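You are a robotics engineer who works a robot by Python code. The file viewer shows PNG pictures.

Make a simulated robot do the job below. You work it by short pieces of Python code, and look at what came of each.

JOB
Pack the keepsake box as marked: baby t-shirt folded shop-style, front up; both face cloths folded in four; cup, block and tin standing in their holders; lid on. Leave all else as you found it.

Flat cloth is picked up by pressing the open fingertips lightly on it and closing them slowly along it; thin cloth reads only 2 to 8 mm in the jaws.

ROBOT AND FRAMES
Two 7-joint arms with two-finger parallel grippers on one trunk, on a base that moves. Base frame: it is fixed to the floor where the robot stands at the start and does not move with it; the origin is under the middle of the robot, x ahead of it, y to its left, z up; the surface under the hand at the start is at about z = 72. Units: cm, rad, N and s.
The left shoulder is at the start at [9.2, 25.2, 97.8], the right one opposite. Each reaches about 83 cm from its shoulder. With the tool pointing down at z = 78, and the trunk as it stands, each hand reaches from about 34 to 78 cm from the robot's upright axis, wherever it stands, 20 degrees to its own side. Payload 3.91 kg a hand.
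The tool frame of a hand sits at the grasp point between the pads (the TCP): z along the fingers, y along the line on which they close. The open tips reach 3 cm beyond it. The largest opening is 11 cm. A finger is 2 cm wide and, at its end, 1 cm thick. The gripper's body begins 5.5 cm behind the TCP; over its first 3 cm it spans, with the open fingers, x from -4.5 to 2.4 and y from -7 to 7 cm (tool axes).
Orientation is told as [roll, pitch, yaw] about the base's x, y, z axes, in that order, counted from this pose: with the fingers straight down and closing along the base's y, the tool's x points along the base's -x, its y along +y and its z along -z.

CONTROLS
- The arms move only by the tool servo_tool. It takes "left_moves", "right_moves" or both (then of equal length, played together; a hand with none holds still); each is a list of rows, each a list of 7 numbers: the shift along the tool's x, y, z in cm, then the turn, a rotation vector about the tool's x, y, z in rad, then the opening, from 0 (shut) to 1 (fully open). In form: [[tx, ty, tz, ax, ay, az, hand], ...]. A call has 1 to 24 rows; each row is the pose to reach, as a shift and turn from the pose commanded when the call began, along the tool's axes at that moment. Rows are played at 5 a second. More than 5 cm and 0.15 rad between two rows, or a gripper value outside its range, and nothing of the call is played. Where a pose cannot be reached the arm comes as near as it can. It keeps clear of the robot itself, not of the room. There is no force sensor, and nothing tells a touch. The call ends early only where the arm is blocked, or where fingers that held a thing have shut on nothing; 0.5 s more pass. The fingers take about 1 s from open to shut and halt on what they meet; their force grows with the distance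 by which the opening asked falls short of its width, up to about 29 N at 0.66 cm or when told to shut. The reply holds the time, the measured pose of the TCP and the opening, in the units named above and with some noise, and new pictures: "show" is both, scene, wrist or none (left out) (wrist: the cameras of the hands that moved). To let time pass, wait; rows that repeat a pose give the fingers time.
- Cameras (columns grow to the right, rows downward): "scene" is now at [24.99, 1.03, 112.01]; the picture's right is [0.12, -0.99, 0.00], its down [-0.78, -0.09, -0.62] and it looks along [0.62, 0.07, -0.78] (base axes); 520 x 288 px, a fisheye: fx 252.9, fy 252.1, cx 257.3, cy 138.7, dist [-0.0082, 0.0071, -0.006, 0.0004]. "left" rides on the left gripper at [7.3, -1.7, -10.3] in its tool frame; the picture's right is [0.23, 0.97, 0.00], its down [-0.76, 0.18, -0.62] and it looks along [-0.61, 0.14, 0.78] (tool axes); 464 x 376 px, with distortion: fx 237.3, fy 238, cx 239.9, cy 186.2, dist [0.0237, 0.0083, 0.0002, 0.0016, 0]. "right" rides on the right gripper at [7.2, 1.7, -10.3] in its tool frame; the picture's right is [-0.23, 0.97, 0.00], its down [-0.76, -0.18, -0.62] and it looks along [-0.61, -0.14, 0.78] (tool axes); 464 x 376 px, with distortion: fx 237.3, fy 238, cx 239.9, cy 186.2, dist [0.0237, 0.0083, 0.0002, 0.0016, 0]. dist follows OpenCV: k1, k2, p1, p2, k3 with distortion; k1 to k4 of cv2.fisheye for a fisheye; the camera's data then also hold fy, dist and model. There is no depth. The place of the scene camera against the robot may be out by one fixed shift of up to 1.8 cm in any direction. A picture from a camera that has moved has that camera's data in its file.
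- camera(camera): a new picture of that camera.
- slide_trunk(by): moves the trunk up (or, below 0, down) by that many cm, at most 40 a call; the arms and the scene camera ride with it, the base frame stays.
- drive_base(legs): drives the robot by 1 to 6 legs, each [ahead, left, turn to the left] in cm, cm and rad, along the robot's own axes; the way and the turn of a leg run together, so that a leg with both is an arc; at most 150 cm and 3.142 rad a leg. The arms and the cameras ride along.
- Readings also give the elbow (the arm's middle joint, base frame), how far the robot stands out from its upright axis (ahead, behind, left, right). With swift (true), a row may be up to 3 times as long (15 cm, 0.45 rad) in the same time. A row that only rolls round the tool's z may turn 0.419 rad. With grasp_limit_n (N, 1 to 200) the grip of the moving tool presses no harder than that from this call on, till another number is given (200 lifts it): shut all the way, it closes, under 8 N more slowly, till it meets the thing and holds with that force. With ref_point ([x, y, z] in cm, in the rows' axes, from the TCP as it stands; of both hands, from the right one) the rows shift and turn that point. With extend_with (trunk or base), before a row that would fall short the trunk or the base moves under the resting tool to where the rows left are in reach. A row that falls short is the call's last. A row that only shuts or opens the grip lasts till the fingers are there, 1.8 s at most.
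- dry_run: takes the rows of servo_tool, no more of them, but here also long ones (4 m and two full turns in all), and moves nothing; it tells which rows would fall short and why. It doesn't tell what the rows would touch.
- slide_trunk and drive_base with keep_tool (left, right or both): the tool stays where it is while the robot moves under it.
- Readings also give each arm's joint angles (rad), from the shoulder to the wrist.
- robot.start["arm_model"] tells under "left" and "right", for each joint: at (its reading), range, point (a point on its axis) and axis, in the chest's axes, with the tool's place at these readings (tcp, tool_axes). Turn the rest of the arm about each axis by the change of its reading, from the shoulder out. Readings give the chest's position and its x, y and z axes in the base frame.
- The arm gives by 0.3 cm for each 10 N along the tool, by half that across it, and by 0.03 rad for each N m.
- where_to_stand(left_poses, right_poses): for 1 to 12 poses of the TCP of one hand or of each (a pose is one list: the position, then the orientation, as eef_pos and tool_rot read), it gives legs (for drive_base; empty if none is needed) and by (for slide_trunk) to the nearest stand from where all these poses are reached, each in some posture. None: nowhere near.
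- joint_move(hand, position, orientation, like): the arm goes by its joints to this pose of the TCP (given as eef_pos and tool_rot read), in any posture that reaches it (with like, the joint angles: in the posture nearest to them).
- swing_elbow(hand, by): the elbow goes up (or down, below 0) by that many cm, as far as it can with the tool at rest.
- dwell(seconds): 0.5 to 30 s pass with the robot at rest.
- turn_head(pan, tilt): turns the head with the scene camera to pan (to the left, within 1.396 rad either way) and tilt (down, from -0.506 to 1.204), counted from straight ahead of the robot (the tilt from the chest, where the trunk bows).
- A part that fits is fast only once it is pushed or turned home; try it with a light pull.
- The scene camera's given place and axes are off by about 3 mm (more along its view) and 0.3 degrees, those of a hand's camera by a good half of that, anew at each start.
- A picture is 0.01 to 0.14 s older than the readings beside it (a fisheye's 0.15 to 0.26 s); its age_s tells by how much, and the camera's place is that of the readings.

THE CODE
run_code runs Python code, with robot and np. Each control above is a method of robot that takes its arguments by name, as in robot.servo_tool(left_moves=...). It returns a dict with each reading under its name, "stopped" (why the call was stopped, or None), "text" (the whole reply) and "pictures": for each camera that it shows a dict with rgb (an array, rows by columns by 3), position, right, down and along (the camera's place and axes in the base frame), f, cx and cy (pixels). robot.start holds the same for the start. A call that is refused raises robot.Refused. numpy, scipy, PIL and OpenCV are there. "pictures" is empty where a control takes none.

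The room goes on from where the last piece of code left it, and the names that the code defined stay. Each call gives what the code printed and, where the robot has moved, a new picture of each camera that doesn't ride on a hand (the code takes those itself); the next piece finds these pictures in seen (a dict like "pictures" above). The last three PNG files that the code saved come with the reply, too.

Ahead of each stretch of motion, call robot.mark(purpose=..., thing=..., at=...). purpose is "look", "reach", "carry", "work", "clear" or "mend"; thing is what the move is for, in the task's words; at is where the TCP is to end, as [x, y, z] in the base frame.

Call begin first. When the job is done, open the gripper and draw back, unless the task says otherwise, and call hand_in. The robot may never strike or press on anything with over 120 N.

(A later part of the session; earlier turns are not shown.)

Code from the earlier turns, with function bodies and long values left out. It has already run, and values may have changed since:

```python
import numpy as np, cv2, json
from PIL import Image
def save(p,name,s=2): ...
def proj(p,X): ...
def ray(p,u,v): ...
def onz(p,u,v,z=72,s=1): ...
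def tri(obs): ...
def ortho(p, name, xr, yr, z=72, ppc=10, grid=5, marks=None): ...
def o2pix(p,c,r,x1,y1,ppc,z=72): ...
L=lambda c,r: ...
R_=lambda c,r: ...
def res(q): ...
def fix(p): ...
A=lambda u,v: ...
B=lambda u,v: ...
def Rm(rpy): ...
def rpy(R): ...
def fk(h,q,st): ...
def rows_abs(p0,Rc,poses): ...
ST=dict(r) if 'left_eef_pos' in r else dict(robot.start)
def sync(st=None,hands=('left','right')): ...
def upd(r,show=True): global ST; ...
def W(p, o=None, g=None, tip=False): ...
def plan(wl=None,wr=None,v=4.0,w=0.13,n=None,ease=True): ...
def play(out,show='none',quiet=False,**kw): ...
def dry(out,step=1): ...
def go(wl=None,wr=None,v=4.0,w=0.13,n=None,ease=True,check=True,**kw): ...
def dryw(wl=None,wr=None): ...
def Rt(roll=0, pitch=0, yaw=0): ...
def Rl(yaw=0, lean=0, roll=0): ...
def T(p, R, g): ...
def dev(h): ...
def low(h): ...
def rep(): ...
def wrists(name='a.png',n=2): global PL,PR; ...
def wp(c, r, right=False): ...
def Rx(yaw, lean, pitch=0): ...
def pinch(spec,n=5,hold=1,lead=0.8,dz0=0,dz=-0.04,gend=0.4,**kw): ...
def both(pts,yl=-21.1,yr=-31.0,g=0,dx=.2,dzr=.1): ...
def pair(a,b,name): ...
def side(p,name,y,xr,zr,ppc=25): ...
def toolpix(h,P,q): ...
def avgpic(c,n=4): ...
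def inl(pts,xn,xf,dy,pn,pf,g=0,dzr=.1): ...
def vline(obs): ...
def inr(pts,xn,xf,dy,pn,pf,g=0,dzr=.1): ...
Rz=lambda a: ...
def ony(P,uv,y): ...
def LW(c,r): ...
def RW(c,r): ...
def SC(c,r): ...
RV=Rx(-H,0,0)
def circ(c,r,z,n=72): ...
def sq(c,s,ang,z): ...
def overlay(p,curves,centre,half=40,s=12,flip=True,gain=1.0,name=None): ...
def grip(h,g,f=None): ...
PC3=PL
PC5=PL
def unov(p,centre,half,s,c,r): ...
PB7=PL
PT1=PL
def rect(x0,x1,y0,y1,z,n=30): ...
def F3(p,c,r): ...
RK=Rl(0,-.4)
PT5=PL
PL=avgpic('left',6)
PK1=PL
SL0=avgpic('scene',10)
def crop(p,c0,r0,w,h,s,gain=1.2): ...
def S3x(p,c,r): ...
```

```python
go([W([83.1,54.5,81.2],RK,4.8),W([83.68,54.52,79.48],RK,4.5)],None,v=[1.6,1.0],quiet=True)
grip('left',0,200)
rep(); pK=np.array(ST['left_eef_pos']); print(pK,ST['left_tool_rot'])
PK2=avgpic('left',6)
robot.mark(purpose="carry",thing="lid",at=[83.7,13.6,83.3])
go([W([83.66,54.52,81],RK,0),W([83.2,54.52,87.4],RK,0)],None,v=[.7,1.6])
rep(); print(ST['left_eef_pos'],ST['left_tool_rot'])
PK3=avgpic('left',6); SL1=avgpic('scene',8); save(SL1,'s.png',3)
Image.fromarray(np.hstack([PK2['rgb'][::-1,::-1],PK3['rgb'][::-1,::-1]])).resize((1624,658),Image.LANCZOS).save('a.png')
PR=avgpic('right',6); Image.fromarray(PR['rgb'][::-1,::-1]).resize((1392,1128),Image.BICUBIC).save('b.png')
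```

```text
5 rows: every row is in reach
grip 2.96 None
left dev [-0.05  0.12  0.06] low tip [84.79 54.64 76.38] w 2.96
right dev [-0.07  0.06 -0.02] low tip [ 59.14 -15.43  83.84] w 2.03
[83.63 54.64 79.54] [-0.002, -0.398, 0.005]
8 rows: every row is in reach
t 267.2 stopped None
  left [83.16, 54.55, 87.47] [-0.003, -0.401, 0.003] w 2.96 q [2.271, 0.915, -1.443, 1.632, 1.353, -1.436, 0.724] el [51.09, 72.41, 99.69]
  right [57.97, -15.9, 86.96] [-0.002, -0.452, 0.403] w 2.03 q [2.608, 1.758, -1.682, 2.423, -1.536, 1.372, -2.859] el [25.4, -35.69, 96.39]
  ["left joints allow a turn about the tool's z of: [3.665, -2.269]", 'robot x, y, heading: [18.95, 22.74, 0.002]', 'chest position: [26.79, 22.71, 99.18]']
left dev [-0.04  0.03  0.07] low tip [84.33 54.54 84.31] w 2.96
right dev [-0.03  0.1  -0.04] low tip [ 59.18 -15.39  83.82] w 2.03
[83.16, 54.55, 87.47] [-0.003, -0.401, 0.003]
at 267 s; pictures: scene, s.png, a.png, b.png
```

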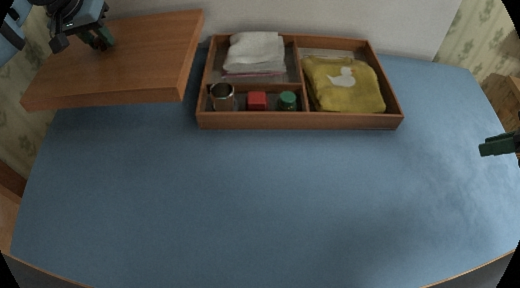

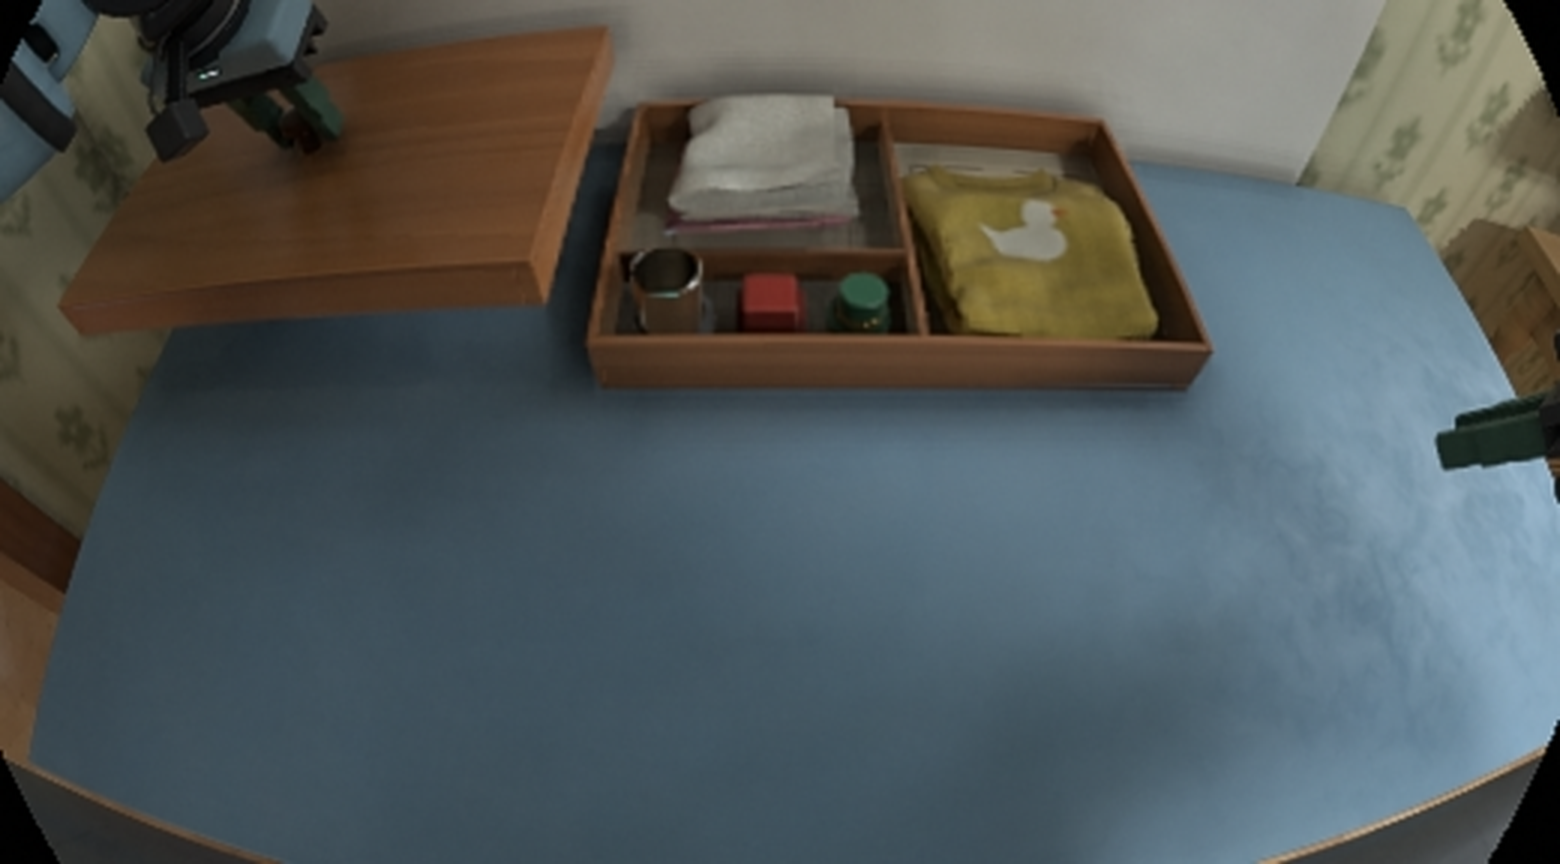

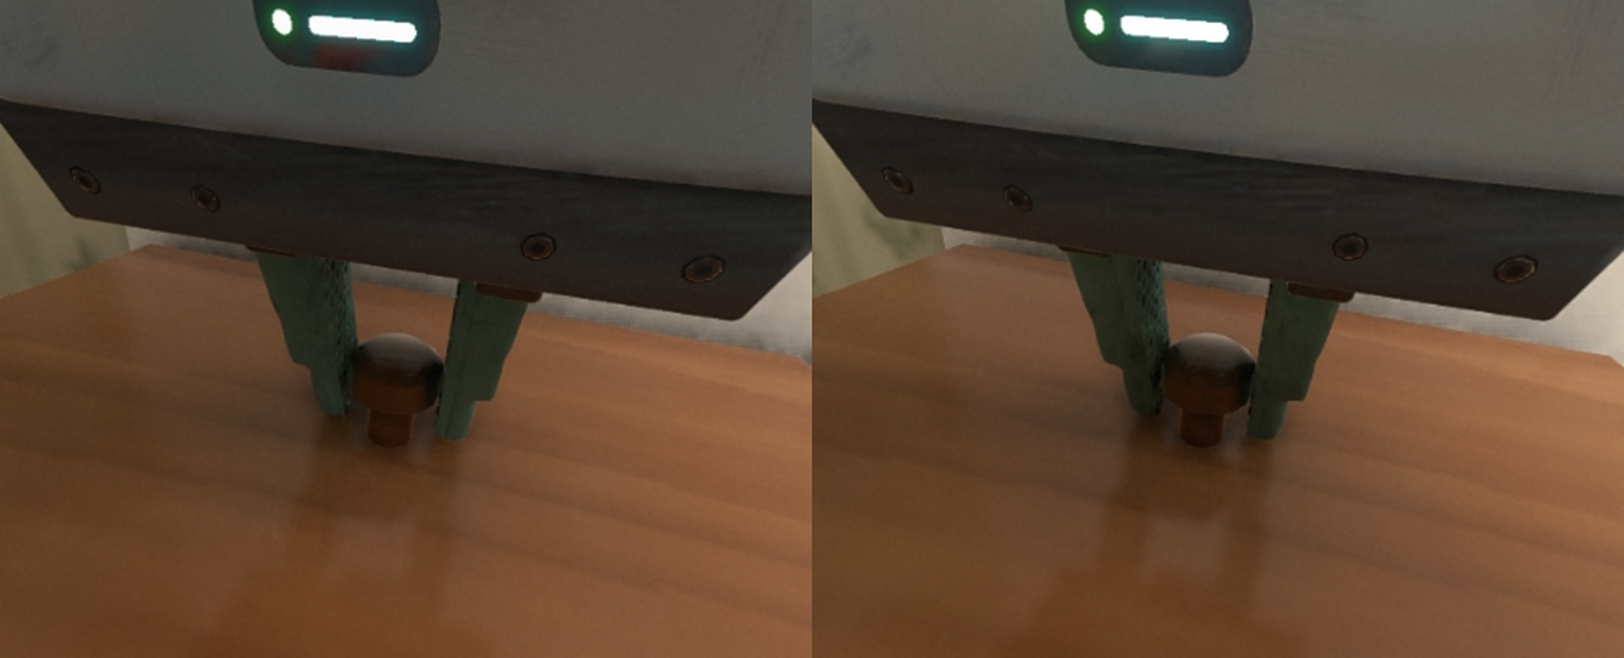

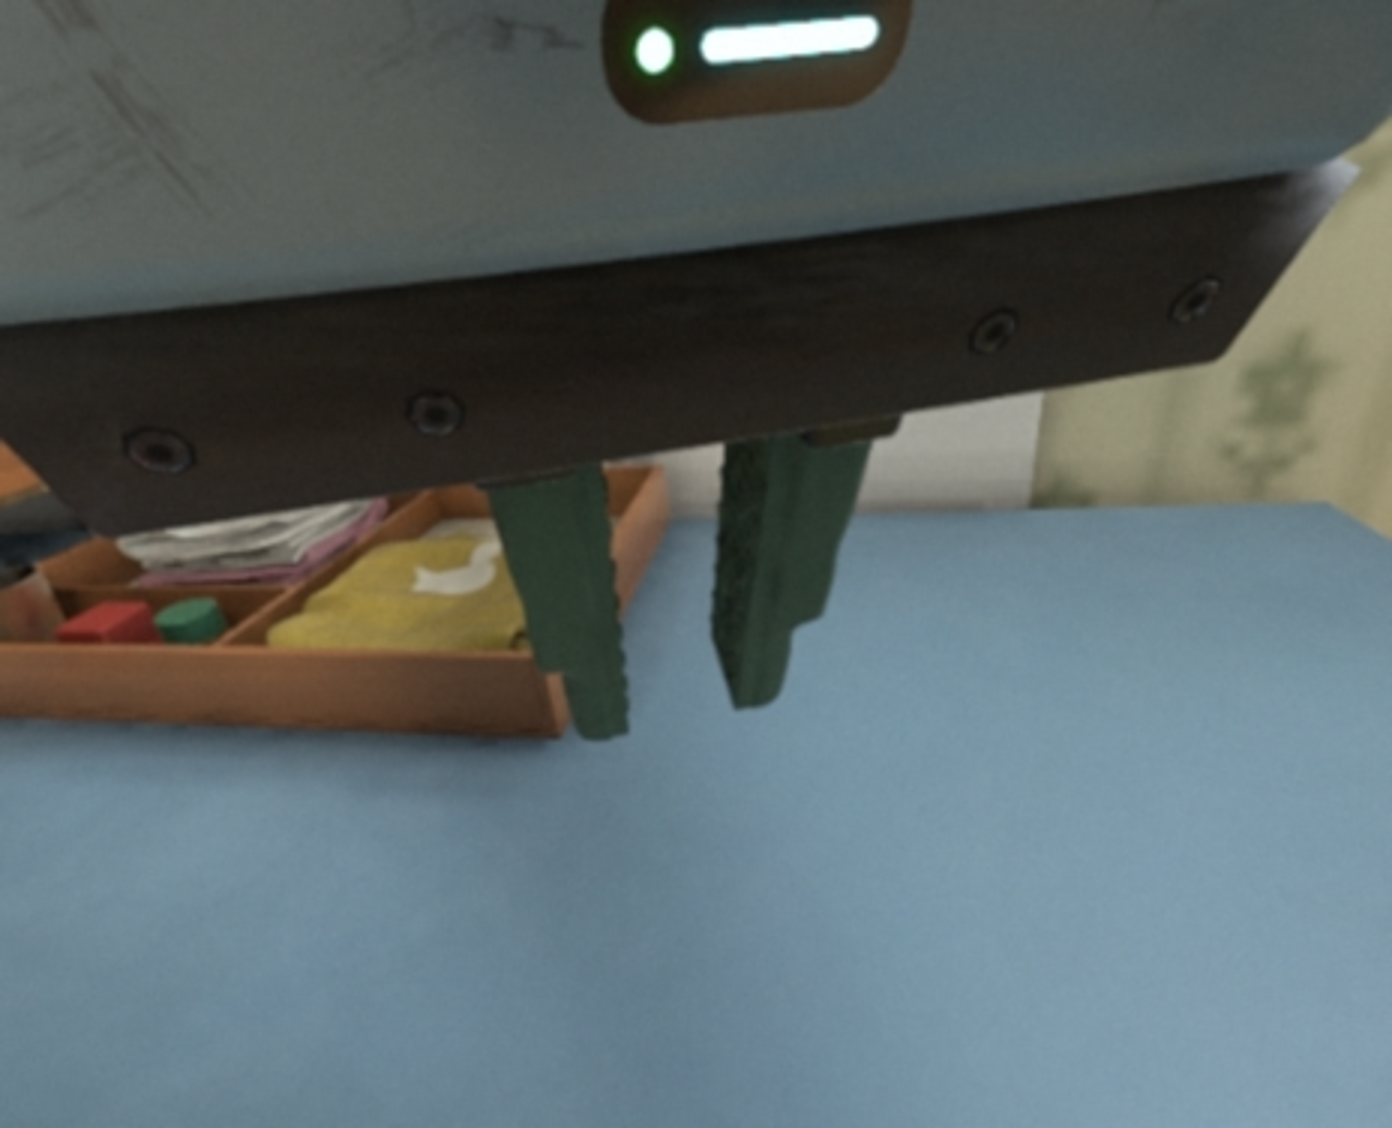

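```python
go([W([83.2,50,87.6],RK,0),W([83.3,18,87.6],RK,0),W([83.68,13.62,87.0],RK,0),W([83.68,13.6,84.9],RK,0)],None,v=[1.8,3.0,1.6,.8])
rep(); print(ST['left_eef_pos'],ST['left_tool_rot'])
PK4=avgpic('left',6); SL2=avgpic('scene',10); 
Image.fromarray(SL2['rgb'][0:144,170:430]).resize((1560,864),Image.BICUBIC).save('s.png')
Image.fromarray(np.hstack([PK2['rgb'][::-1,::-1],PK4['rgb'][::-1,::-1]])).resize((1624,658),Image.LANCZOS).save('a.png')
PR=avgpic('right',8); PR2=PR; Image.fromarray(crop(PR,0,140,250,125,6)).save('b.png')
```

```text
20 rows: every row is in reach
t 271.6 stopped None
  left [83.61, 13.62, 84.93] [0.0, -0.405, -0.004] w 2.96 q [2.279, -0.133, -1.517, 1.018, 1.23, -1.475, 1.154] el [60.99, 40.48, 100.08]
  right [57.97, -15.93, 86.99] [-0.002, -0.452, 0.403] w 2.03 q [2.611, 1.758, -1.677, 2.423, -1.531, 1.375, -2.857] el [25.4, -35.8, 96.29]
  ["left joints allow a turn about the tool's z of: [4.189, -1.92]", 'robot x, y, heading: [18.95, 22.74, 0.002]', 'chest position: [26.83, 22.71, 99.05]']
left dev [-0.07  0.02  0.03] low tip [84.79 13.62 81.78] w 2.96
right dev [-0.03  0.07 -0.01] low tip [ 59.18 -15.42  83.85] w 2.03
[83.61, 13.62, 84.93] [0.0, -0.405, -0.004]
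at 272 s; pictures: scene, s.png, a.png, b.png
```

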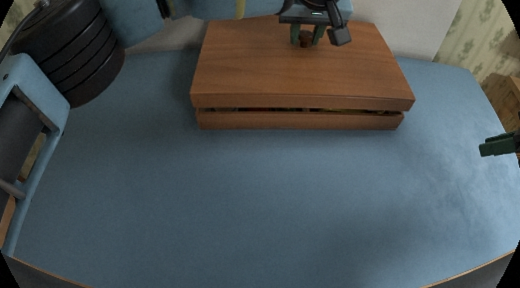

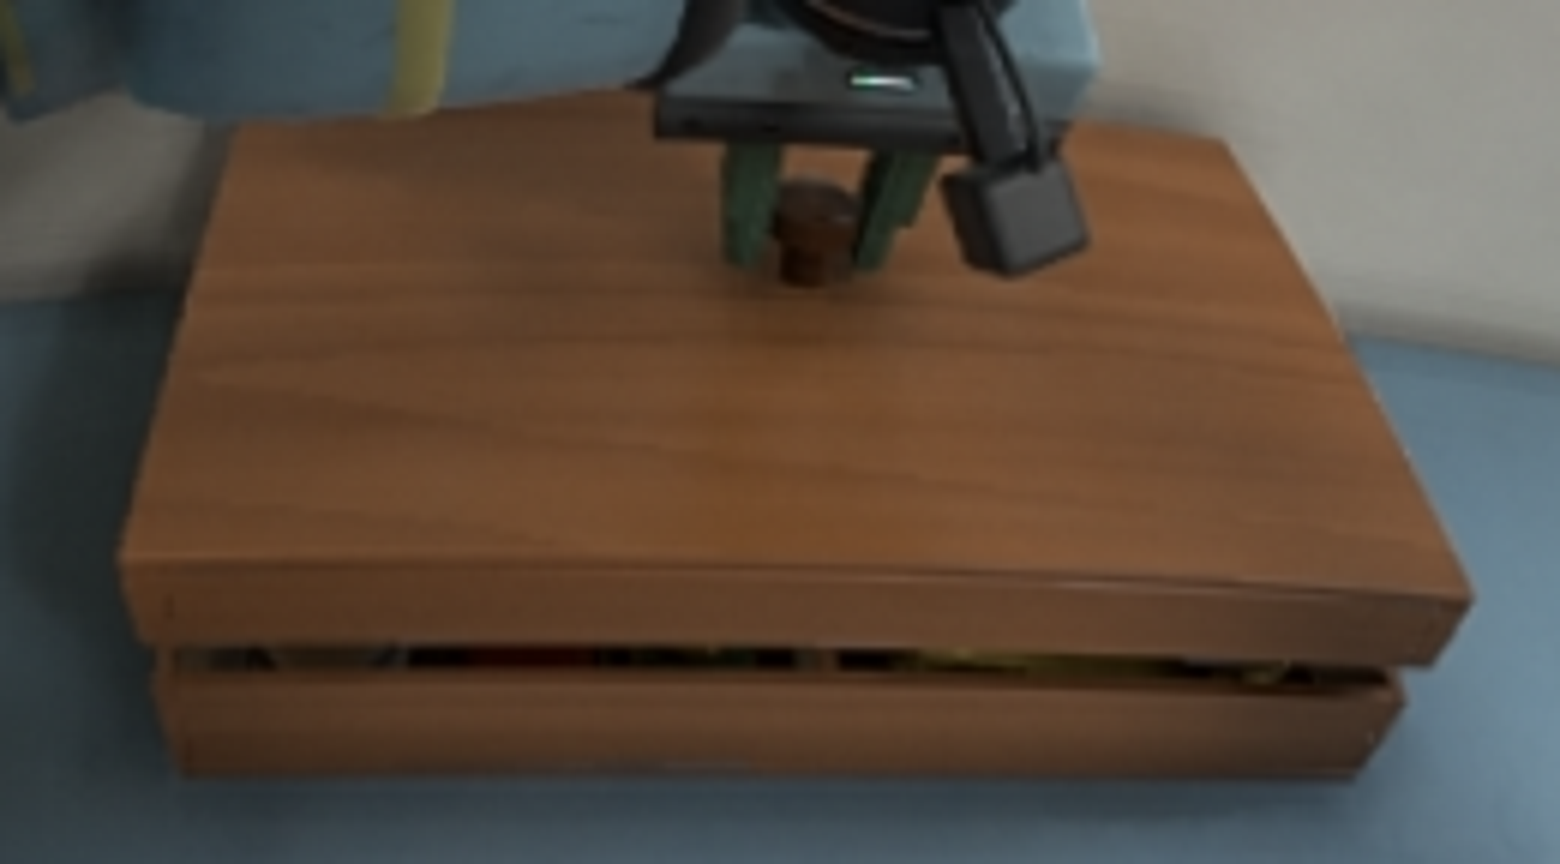

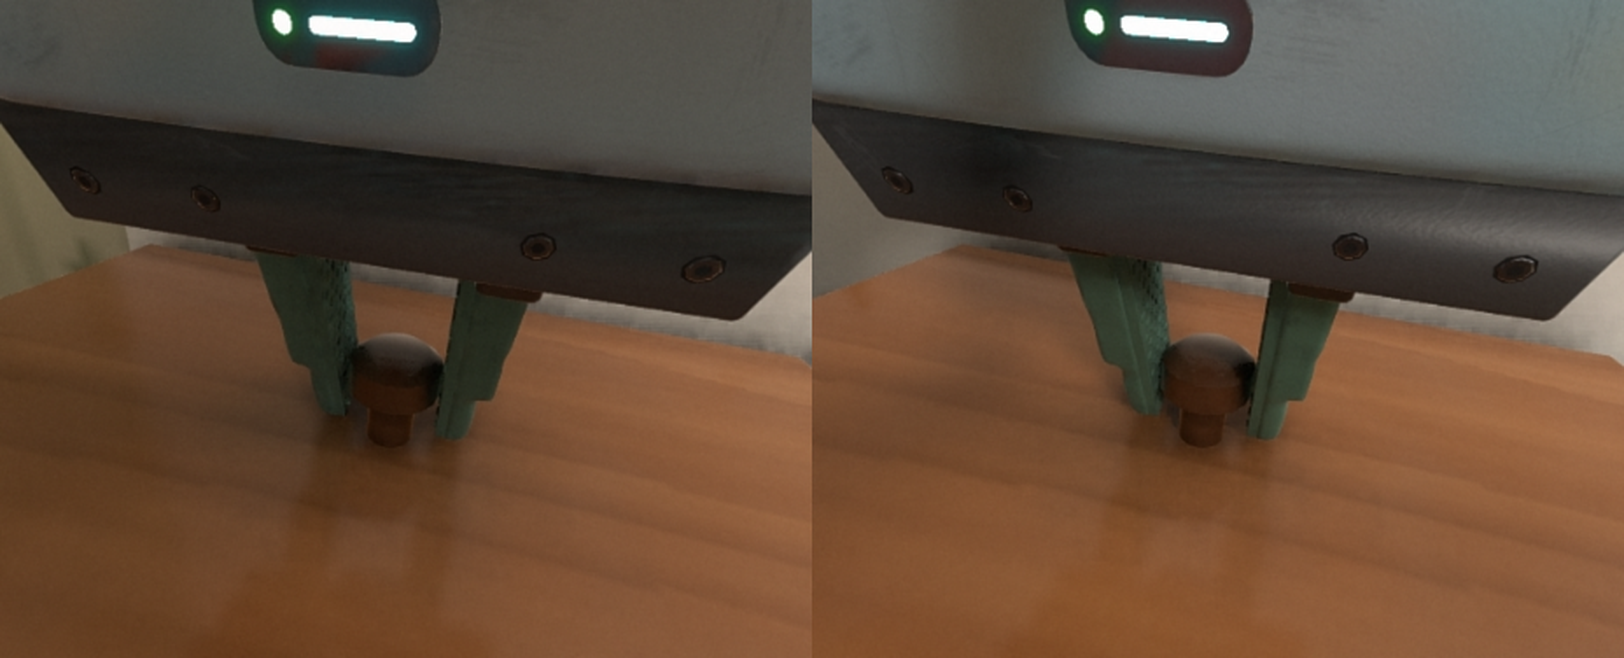

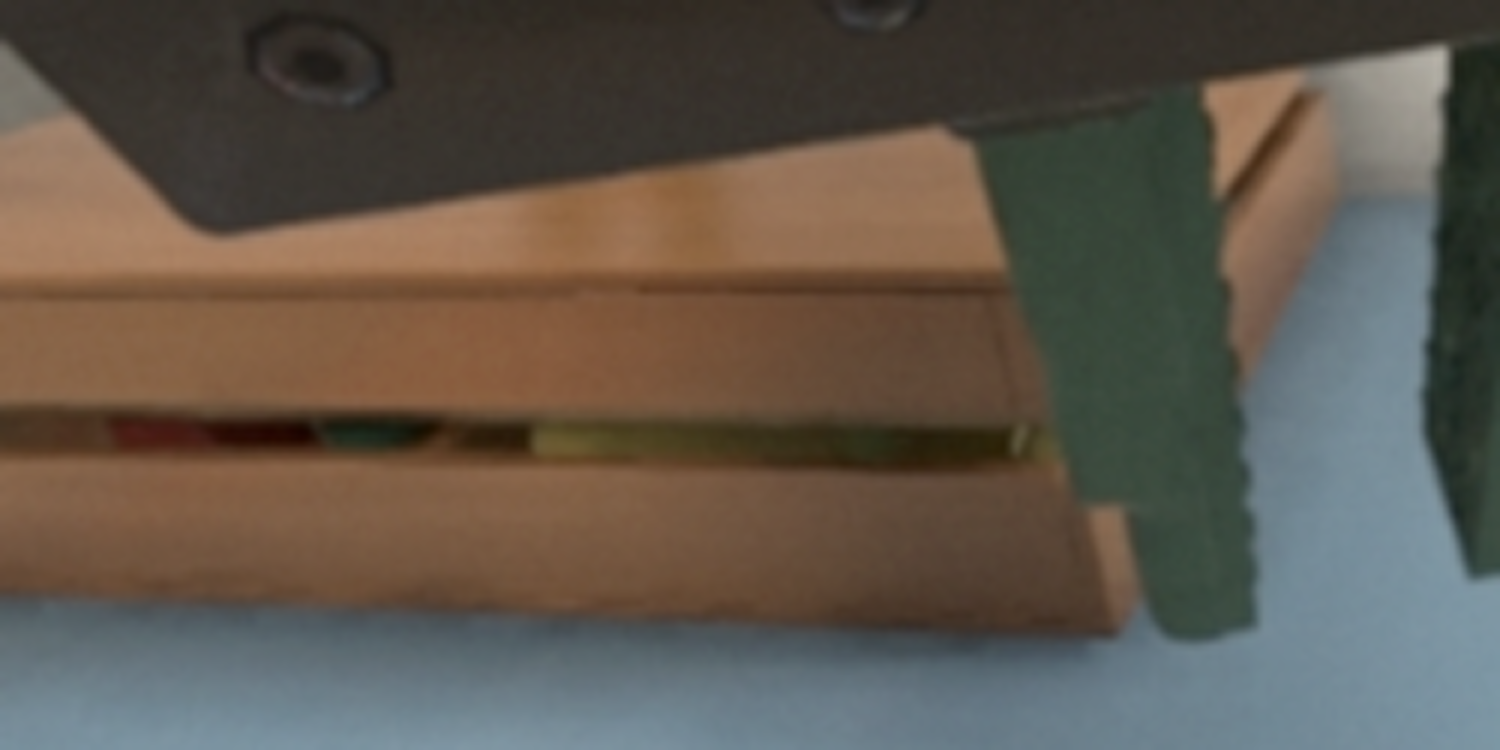

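```python
def front(p,x,yr,zr,ppc=32,gain=1.3):
    ys=yr[1]-np.arange(int((yr[1]-yr[0])*ppc))/ppc; zs=zr[1]-np.arange(int((zr[1]-zr[0])*ppc))/ppc
    Z,Y=np.meshgrid(zs,ys,indexing='ij'); uv=proj(p,np.stack([np.full_like(Y,x),Y,Z],-1)).astype(np.float32)
    im=cv2.remap(np.ascontiguousarray(p['rgb']),uv[...,0],uv[...,1],cv2.INTER_CUBIC); im=(255*(im/255.)**(1/gain)).astype(np.uint8); ov=im.copy()
    for y in np.arange(np.ceil(yr[0]/2)*2,yr[1],2):
        c=int((yr[1]-y)*ppc); cv2.line(ov,(c,0),(c,9999),(255,255,255),1); cv2.putText(im,'%g'%y,(c+2,12),0,.45,(255,255,0),1)
    for z in np.arange(np.ceil(zr[0]/2)*2,zr[1],2):
        r=int((zr[1]-z)*ppc); cv2.line(ov,(0,r),(9999,r),(255,255,255),1); cv2.putText(im,'%g'%z,(2,r-2),0,.45,(255,255,0),1)
    return cv2.addWeighted(ov,.2,im,.8,0)
Image.fromarray(np.vstack([front(SL2,71.4,(-9,36),(70,84),36),front(PR2,71.4,(-9,36),(70,84),36)])).save('a.png')
print(SL2['position'],PR2['position'])
def edgepts(p,A,B,n=40,rng=2.5,sign=None):
    # subpixel edge points near the projection of segment A-B
    from scipy.ndimage import map_coordinates,gaussian_filter
    im=np.log(p['rgb'].astype(float)+8)
    ts=np.linspace(0,1,n); X=np.array(A)[None]*(1-ts[:,None])+np.array(B)[None]*ts[:,None]
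    uv=proj(p,X); d=proj(p,X+1e-2*(np.array(B)-np.array(A))/np.linalg.norm(np.array(B)-np.array(A)))-uv; d/=np.linalg.norm(d,axis=1)[:,None]; nr=np.stack([-d[:,1],d[:,0]],1)
    s=np.arange(-rng-1,rng+1.01,.1); out=[]
    for q,t,m in zip(uv,d,nr):
        pr=np.zeros((len(s),3))
        for k in (-1,0,1):
            P=q[None]+s[:,None]*m[None]+k*t[None]
            pr+=np.stack([map_coordinates(im[...,c],[P[:,1],P[:,0]],order=1) for c in range(3)],1)
        g=np.linalg.norm(gaussian_filter(pr,(5,0),order=(1,0)),axis=1); g[:10]=0; g[-10:]=0
        out.append(q+s[np.argmax(g)]*m)
    return np.array(out)
def onplane(p,uv,ax,val):
    o=[]
    for u,v in uv:
        d=ray(p,u,v); o.append(p['position']+d*(val-p['position'][ax])/d[ax])
    return np.array(o)
def line(p,A,B,ax,val,nm,**k):
    X=onplane(p,edgepts(p,A,B,**k),ax,val); a=int(np.argmax(np.abs(np.array(B)-np.array(A)))); b=3-a-ax
    m=np.ones(len(X),bool)
    for _ in range(3):
        c=np.polyfit(X[m,a],X[m,b],1); r=X[:,b]-np.polyval(c,X[:,a]); m=np.abs(r)<max(2*np.std(r[m]),.03)
    print('%-18s %s at %s=%.1f: %.2f, at %.1f: %.2f  sd %.2f'%(nm,'xyz'[b],'xyz'[a],A[a],np.polyval(c,A[a]),B[a],np.polyval(c,B[a]),np.std(r[m])))
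line(SL1,(73,33.1,76.4),(95,33.1,76.4),2,76.4,'box left',rng=1.5)
line(SL1,(73,-6.5,76.4),(95,-6.5,76.4),2,76.4,'box right',rng=1.5)
line(SL1,(97.1,12,76.4),(97.1,-5,76.4),2,76.4,'box far',rng=2)
line(SL1,(71.4,32,72),(71.4,-5,72),2,72,'box near foot',rng=2)
line(SL2,(71.4,32,72),(71.4,-5,72),2,72,'box near foot now',rng=2)
line(SL2,(73,33.1,81.45),(94,33.1,81.45),2,81.45,'lid left')
line(SL2,(73,-6.5,81.45),(95,-6.5,81.45),2,81.45,'lid right')
line(SL2,(97.1,0,81.45),(97.1,-5,81.45),2,81.45,'lid far')
```

```text
[ 43.82  22.2  109.83] [ 47.012785 -18.71994   93.0359  ]
box left           y at x=73.0: 33.16, at 95.0: 33.17  sd 0.02
box right          y at x=73.0: -6.09, at 95.0: -5.98  sd 0.00
box far            x at y=12.0: 96.62, at -5.0: 96.57  sd 0.05
box near foot      x at y=32.0: 71.40, at -5.0: 71.25  sd 0.01
box near foot now  x at y=32.0: 71.31, at -5.0: 71.22  sd 0.02
lid left           y at x=73.0: 33.09, at 94.0: 32.96  sd 0.02
lid right          y at x=73.0: -6.31, at 95.0: -6.64  sd 0.02
lid far            x at y=0.0: 97.41, at -5.0: 97.60  sd 0.06
at 272 s; pictures: a.png
```

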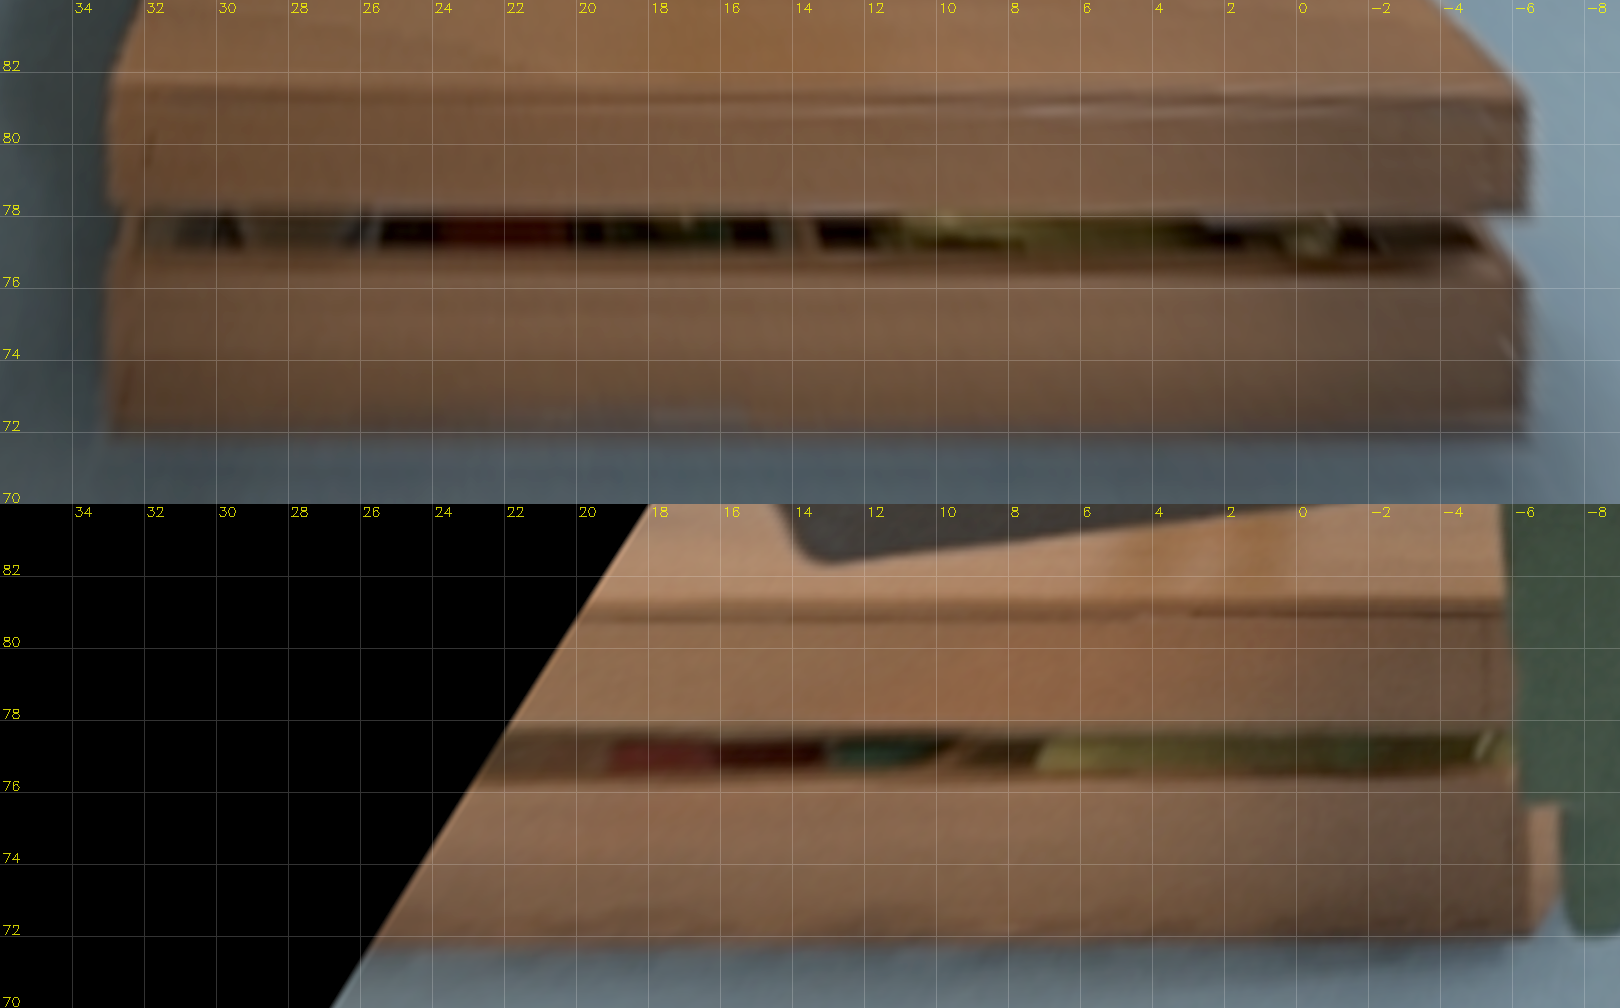

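```python
def chroma(p):
    q=dict(p); im=p['rgb'].astype(float); c=np.clip(128+2*(im[...,0]-im[...,2]),0,255); q['rgb']=np.stack([c]*3,-1)+300; return q
for nm,p in (('SL0',SL0),('SL1',SL1)):
    q=chroma(p)
    line(q,(73,33.1,76.4),(94,33.1,76.4),2,76.4,nm+' box left',rng=2)
    line(q,(73,-6.4,76.4),(94,-6.4,76.4),2,76.4,nm+' box right',rng=2.5)
    line(q,(97.1,12,76.4),(97.1,-5,76.4),2,76.4,nm+' box far',rng=2)
    line(q,(71.4,32,72),(71.4,-5,72),2,72,nm+' box near foot',rng=2)
q=chroma(SL2)
line(q,(71.4,32,72),(71.4,-5,72),2,72,'box near foot now',rng=2)
line(q,(73,33.1,81.4),(94,33.1,81.4),2,81.4,'lid left')
line(q,(73,-6.5,81.4),(94,-6.5,81.4),2,81.4,'lid right')
line(q,(97.3,1,81.4),(97.3,-5,81.4),2,81.4,'lid far')
line(q,(71.4,33,72.5),(71.4,33,76),0,71.4,'box NL vert',n=12)
line(q,(71.4,33,78.5),(71.4,33,81),0,71.4,'lid NL vert',n=12)
line(q,(71.4,-6.4,72.5),(71.4,-6.4,76),0,71.4,'box NR vert',n=12)
line(q,(71.4,-6.4,78.4),(71.4,-6.4,81),0,71.4,'lid NR vert',n=12)
Image.fromarray(crop(PR2,185,140,60,70,14,1.3)).save('b.png')
```

```text
SL0 box left       y at x=73.0: 33.12, at 94.0: 33.14  sd 0.02
SL0 box right      y at x=73.0: -6.48, at 94.0: -6.57  sd 0.02
SL0 box far        x at y=12.0: 97.21, at -5.0: 97.14  sd 0.07
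SL0 box near foot  x at y=32.0: 71.35, at -5.0: 71.25  sd 0.01
SL1 box left       y at x=73.0: 33.18, at 94.0: 33.20  sd 0.02
SL1 box right      y at x=73.0: -6.56, at 94.0: -6.64  sd 0.01
SL1 box far        x at y=12.0: 97.51, at -5.0: 97.43  sd 0.04
SL1 box near foot  x at y=32.0: 71.37, at -5.0: 71.28  sd 0.01
box near foot now  x at y=32.0: 71.30, at -5.0: 71.31  sd 0.02
lid left           y at x=73.0: 33.12, at 94.0: 32.96  sd 0.01
lid right          y at x=73.0: -6.56, at 94.0: -6.75  sd 0.02
lid far            x at y=1.0: 97.54, at -5.0: 97.53  sd 0.03
box NL vert        y at z=72.5: 33.10, at 76.0: 33.09  sd 0.01
lid NL vert        y at z=78.5: 33.01, at 81.0: 33.05  sd 0.01
box NR vert        y at z=72.5: -6.47, at 76.0: -6.45  sd 0.03
lid NR vert        y at z=78.4: -6.51, at 81.0: -6.50  sd 0.01
at 272 s; pictures: b.png
```

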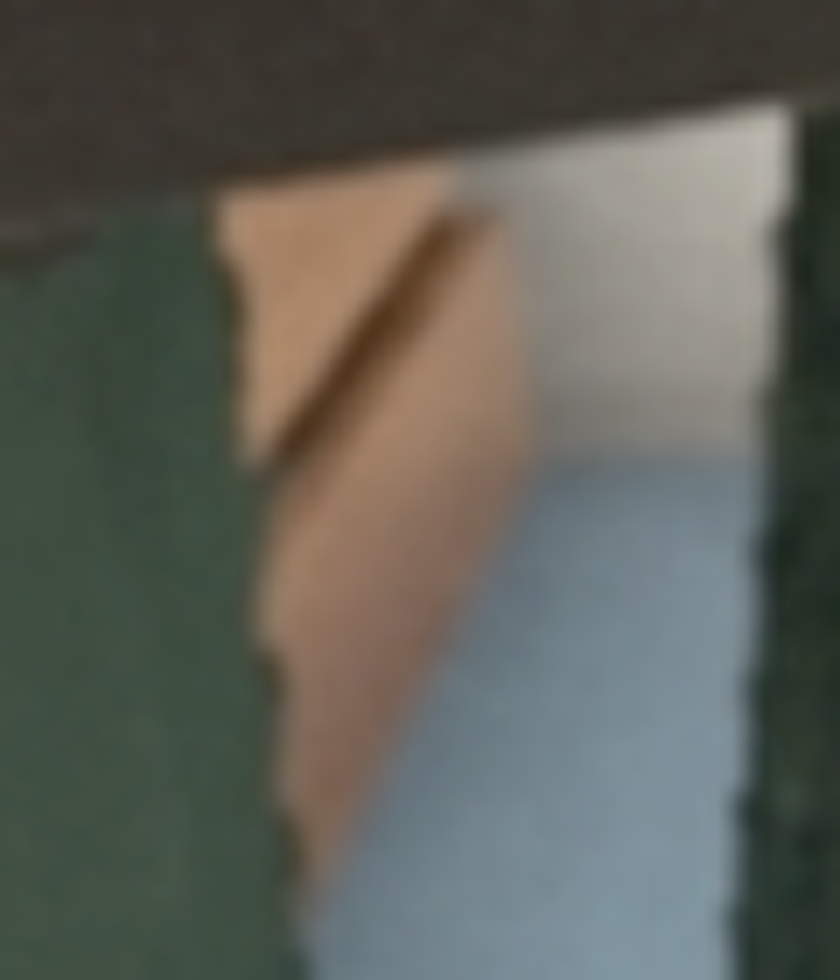

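```python
RK2=Rl(.007,-.395)
go([W([83.68,13.68,84.55],RK2,0),W([83.68,13.68,83.75],RK2,0)],None,v=[.3,.3],quiet=True)
rep(); print(ST['left_eef_pos'],ST['left_tool_rot'])
if dev('left')[2]<.16:
    robot.mark(purpose="work",thing="lid",at=[83.7,13.7,83.2])
    go([W([83.68,13.68,83.15],RK2,0)],None,v=.25,quiet=True); rep(); print(ST['left_eef_pos'],ST['left_tool_rot'])
PK5=avgpic('left',6); SL3=avgpic('scene',10); PR3=avgpic('right',8)
Image.fromarray(np.vstack([front(SL3,71.4,(-9,36),(70,84),36),front(PR3,71.4,(-9,36),(70,84),36)])).save('a.png')
Image.fromarray(np.hstack([PK2['rgb'][::-1,::-1],PK5['rgb'][::-1,::-1]])).resize((1624,658),Image.LANCZOS).save('s.png')
Image.fromarray(crop(PR3,0,140,250,125,6)).save('b.png')
```

```text
5 rows: every row is in reach
left dev [0.03 0.03 0.06] low tip [84.87 13.72 80.66] w 2.96
right dev [-0.02  0.08 -0.01] low tip [ 59.19 -15.41  83.85] w 2.03
[83.71, 13.71, 83.81] [0.0, -0.396, 0.005]
4 rows: every row is in reach
left dev [-0.01  0.04  0.27] low tip [84.83 13.73 80.26] w 2.96
right dev [-0.04  0.08  0.  ] low tip [ 59.17 -15.41  83.86] w 2.03
[83.67, 13.72, 83.42] [0.002, -0.398, 0.004]
at 274 s; pictures: scene, a.png, s.png, b.png
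```

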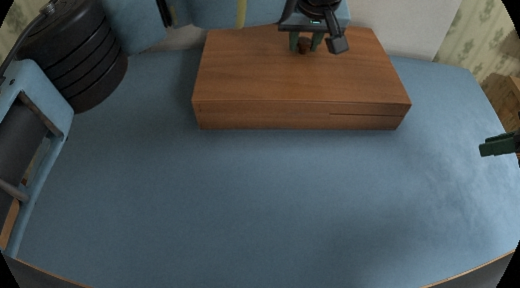

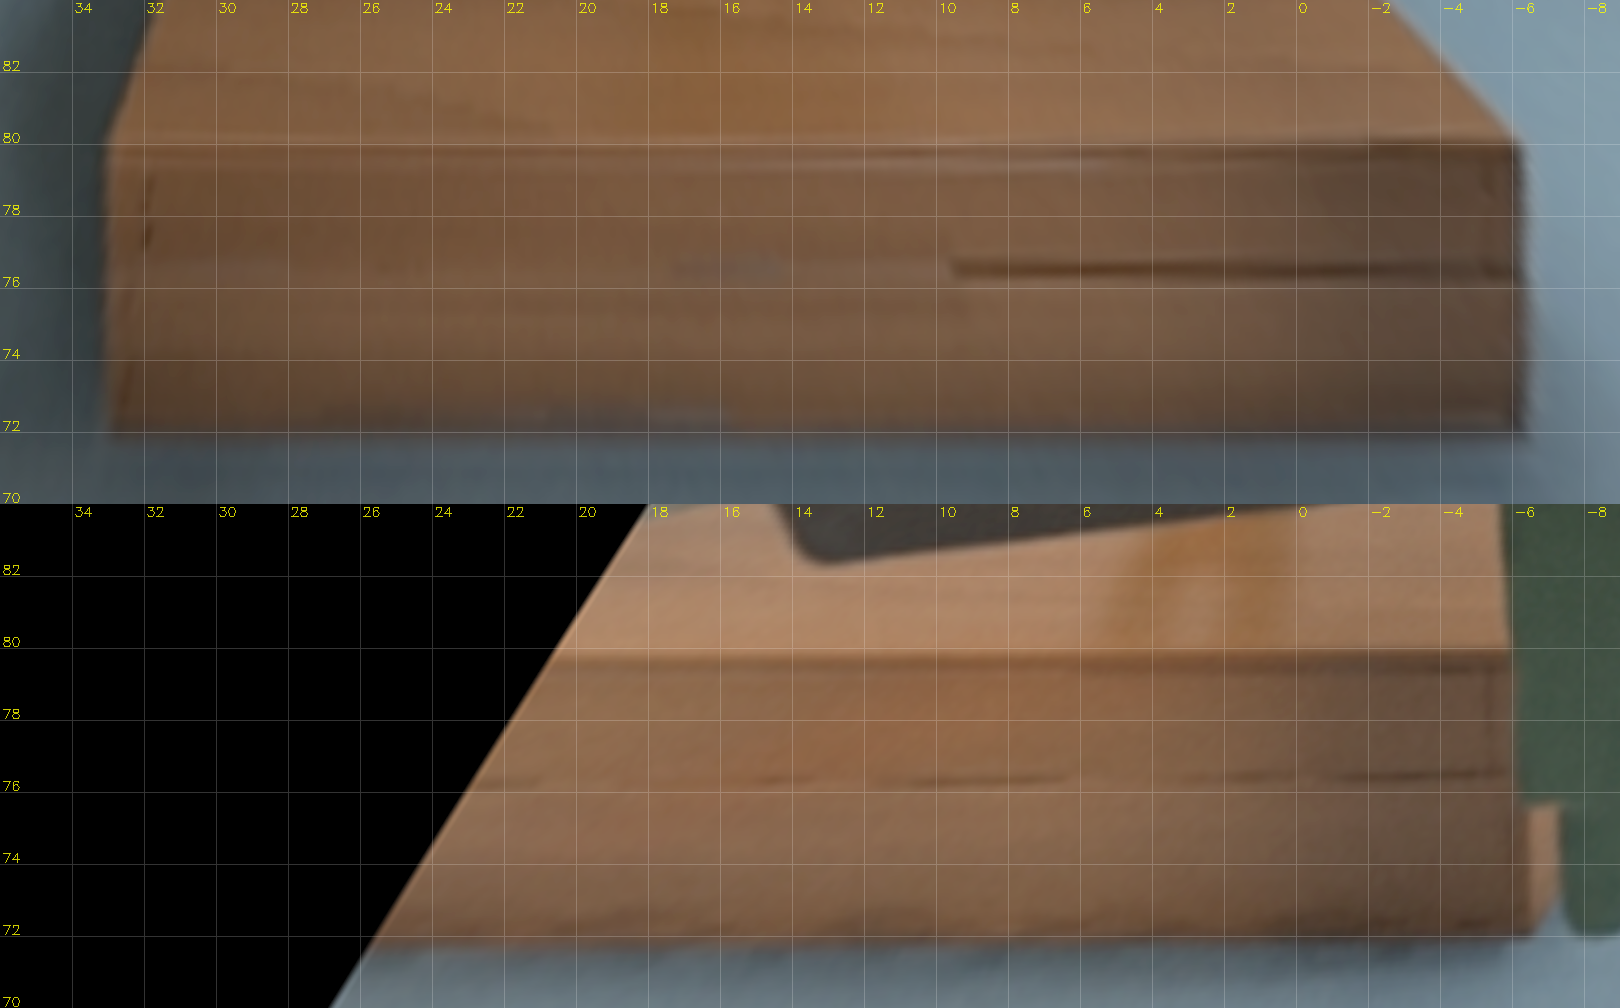

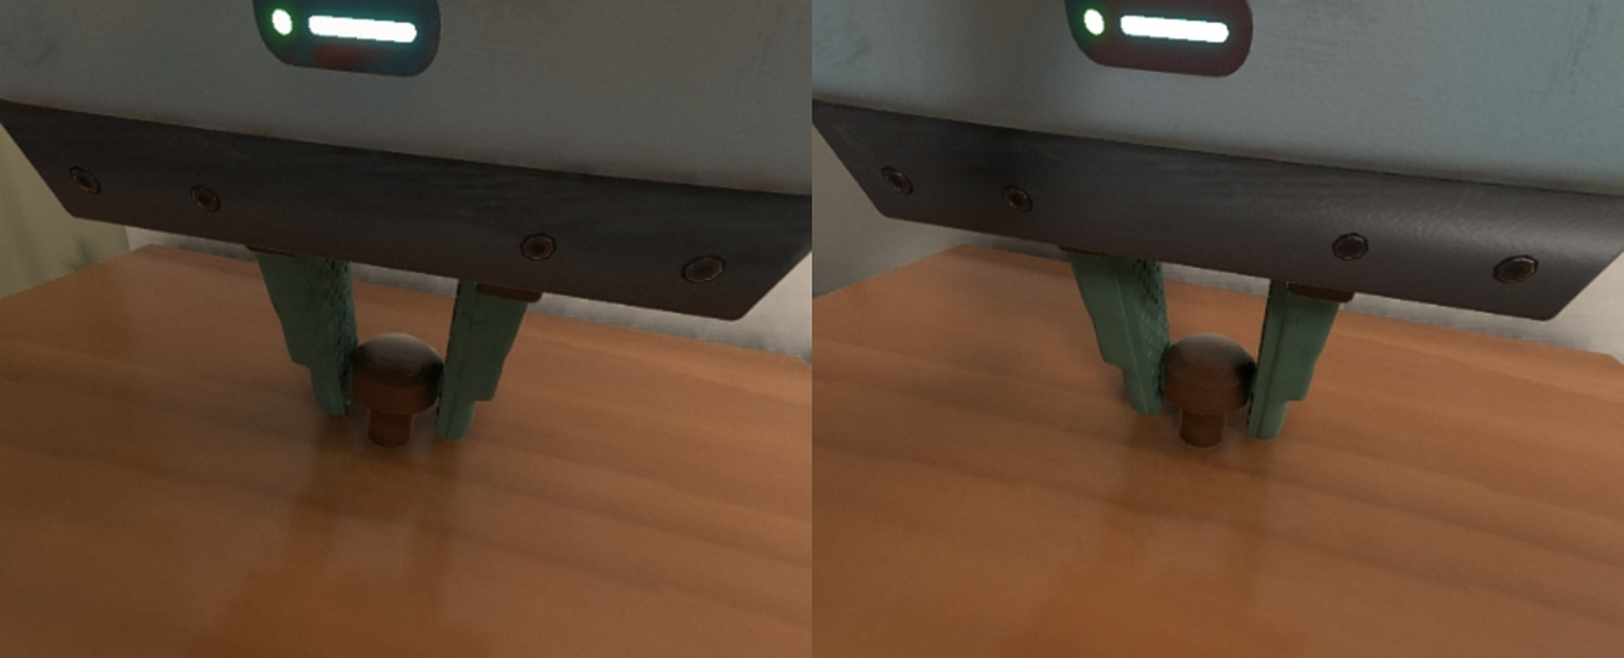

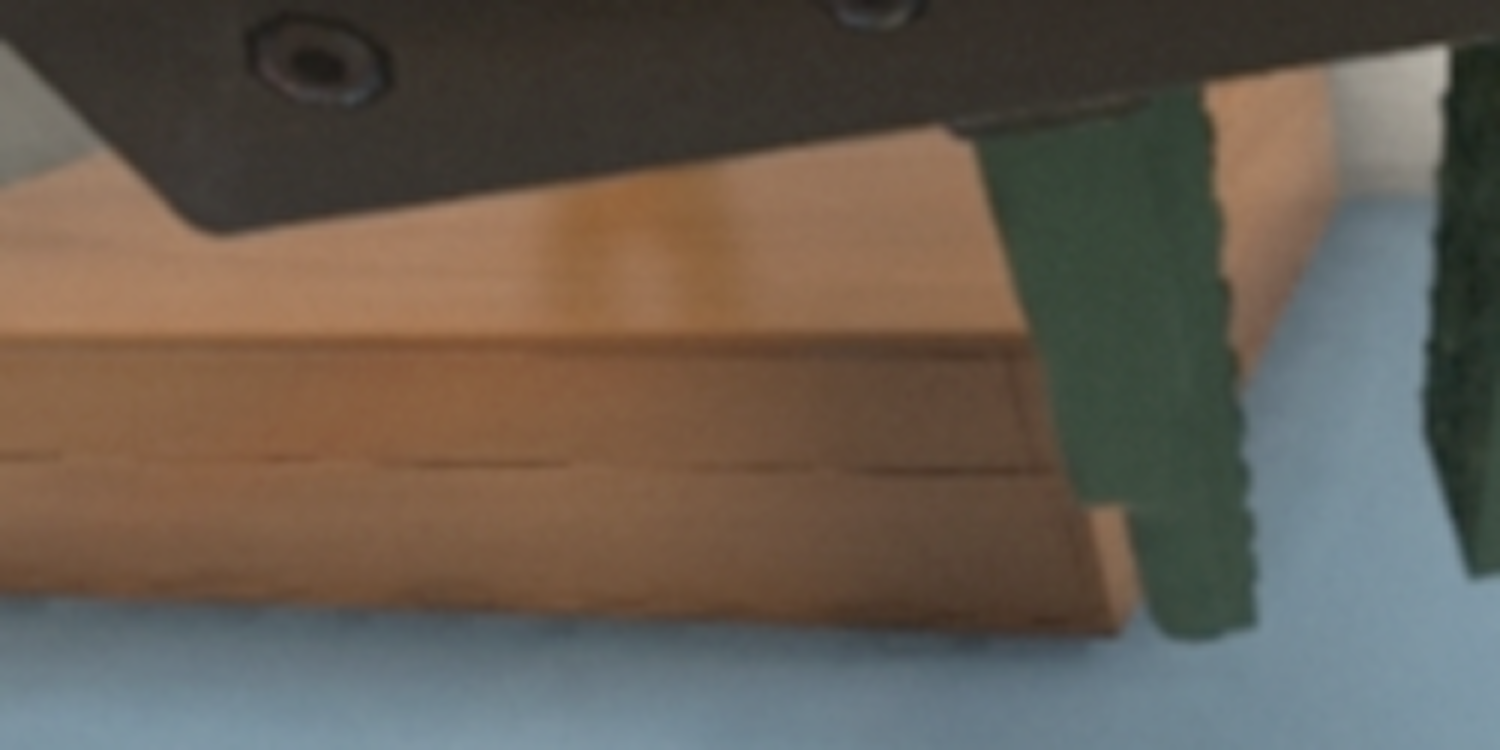

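```python
def lidfit(p,z=79.9):
    q=chroma(p)
    line(q,(71.4,32,72),(71.4,-5,72),2,72,'box near foot',rng=2)
    line(q,(73,33.1,z),(94,33.1,z),2,z,'lid left')
    line(q,(73,-6.5,z),(94,-6.5,z),2,z,'lid right')
    line(q,(97.3,1,z),(97.3,-5,z),2,z,'lid far R')
    line(q,(97.3,32,z),(97.3,20,z),2,z,'lid far L')
lidfit(SL3)
```

```text
box near foot      x at y=32.0: 71.28, at -5.0: 71.32  sd 0.02
lid left           y at x=73.0: 33.10, at 94.0: 33.11  sd 0.01
lid right          y at x=73.0: -6.51, at 94.0: -6.45  sd 0.02
lid far R          x at y=1.0: 97.34, at -5.0: 97.38  sd 0.05
lid far L          x at y=32.0: 96.85, at 20.0: 95.94  sd 0.21
at 274 s; pictures: none, as the robot has not moved
```

```python
robot.mark(purpose="clear",thing="lid",at=[60,44,90])
go([W([83.68,13.68,83.35],RK2,4.6)],None,v=.3,quiet=True,ease=False)
rep()
go([W([82.0,13.8,87.5],RK2,5.2),W([74,24,91],Rl(0,-.35),7),W([60,44,90],Rl(-.2,-.3),9)],[W([58,-16,87],Rl(.4,-.45),4),W([58,-16,87],Rl(.4,-.45),6),W([58,-16,87],Rl(.4,-.45),9)],v=[1.8,3.5,4.5])
SL4=avgpic('scene',10); PR4=avgpic('right',8); save(SL4,'s.png',3)
Image.fromarray(np.vstack([front(SL4,71.4,(-9,36),(70,84),36),front(PR4,71.4,(-9,36),(70,84),36)])).save('a.png')
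Image.fromarray(crop(PR4,0,140,300,125,5)).save('b.png')
lidfit(SL4)
```

```text
2 rows: every row is in reach
left dev [-0.04  0.03  0.07] low tip [84.8  13.72 80.26] w 4.56
right dev [-0.06  0.08  0.  ] low tip [ 59.15 -15.41  83.86] w 2.03
13 rows: every row is in reach
t 277.9 stopped None
  left [59.92, 44.02, 90.02] [0.004, -0.3, -0.199] w 9.09 q [2.314, 1.007, -1.26, 2.429, 1.62, -1.691, 1.222] el [48.51, 74.5, 100.71]
  right [57.98, -15.91, 87.01] [0.0, -0.45, 0.403] w 9.05 q [2.609, 1.754, -1.672, 2.421, -1.525, 1.379, -2.859] el [25.5, -35.8, 96.3]
  ["left joints allow a turn about the tool's z of: [4.189, -1.745]", "right joints allow a turn about the tool's z of: [5.76, 0.0]", 'robot x, y, heading: [18.95, 22.73, 0.002]', 'chest position: [26.83, 22.69, 98.96]']
box near foot      x at y=32.0: 71.34, at -5.0: 71.29  sd 0.02
lid left           y at x=73.0: 33.04, at 94.0: 33.05  sd 0.01
lid right          y at x=73.0: -6.49, at 94.0: -6.46  sd 0.02
lid far R          x at y=1.0: 97.35, at -5.0: 97.31  sd 0.02
lid far L          x at y=32.0: 97.43, at 20.0: 97.41  sd 0.02
at 278 s; pictures: scene, s.png, a.png, b.png
```

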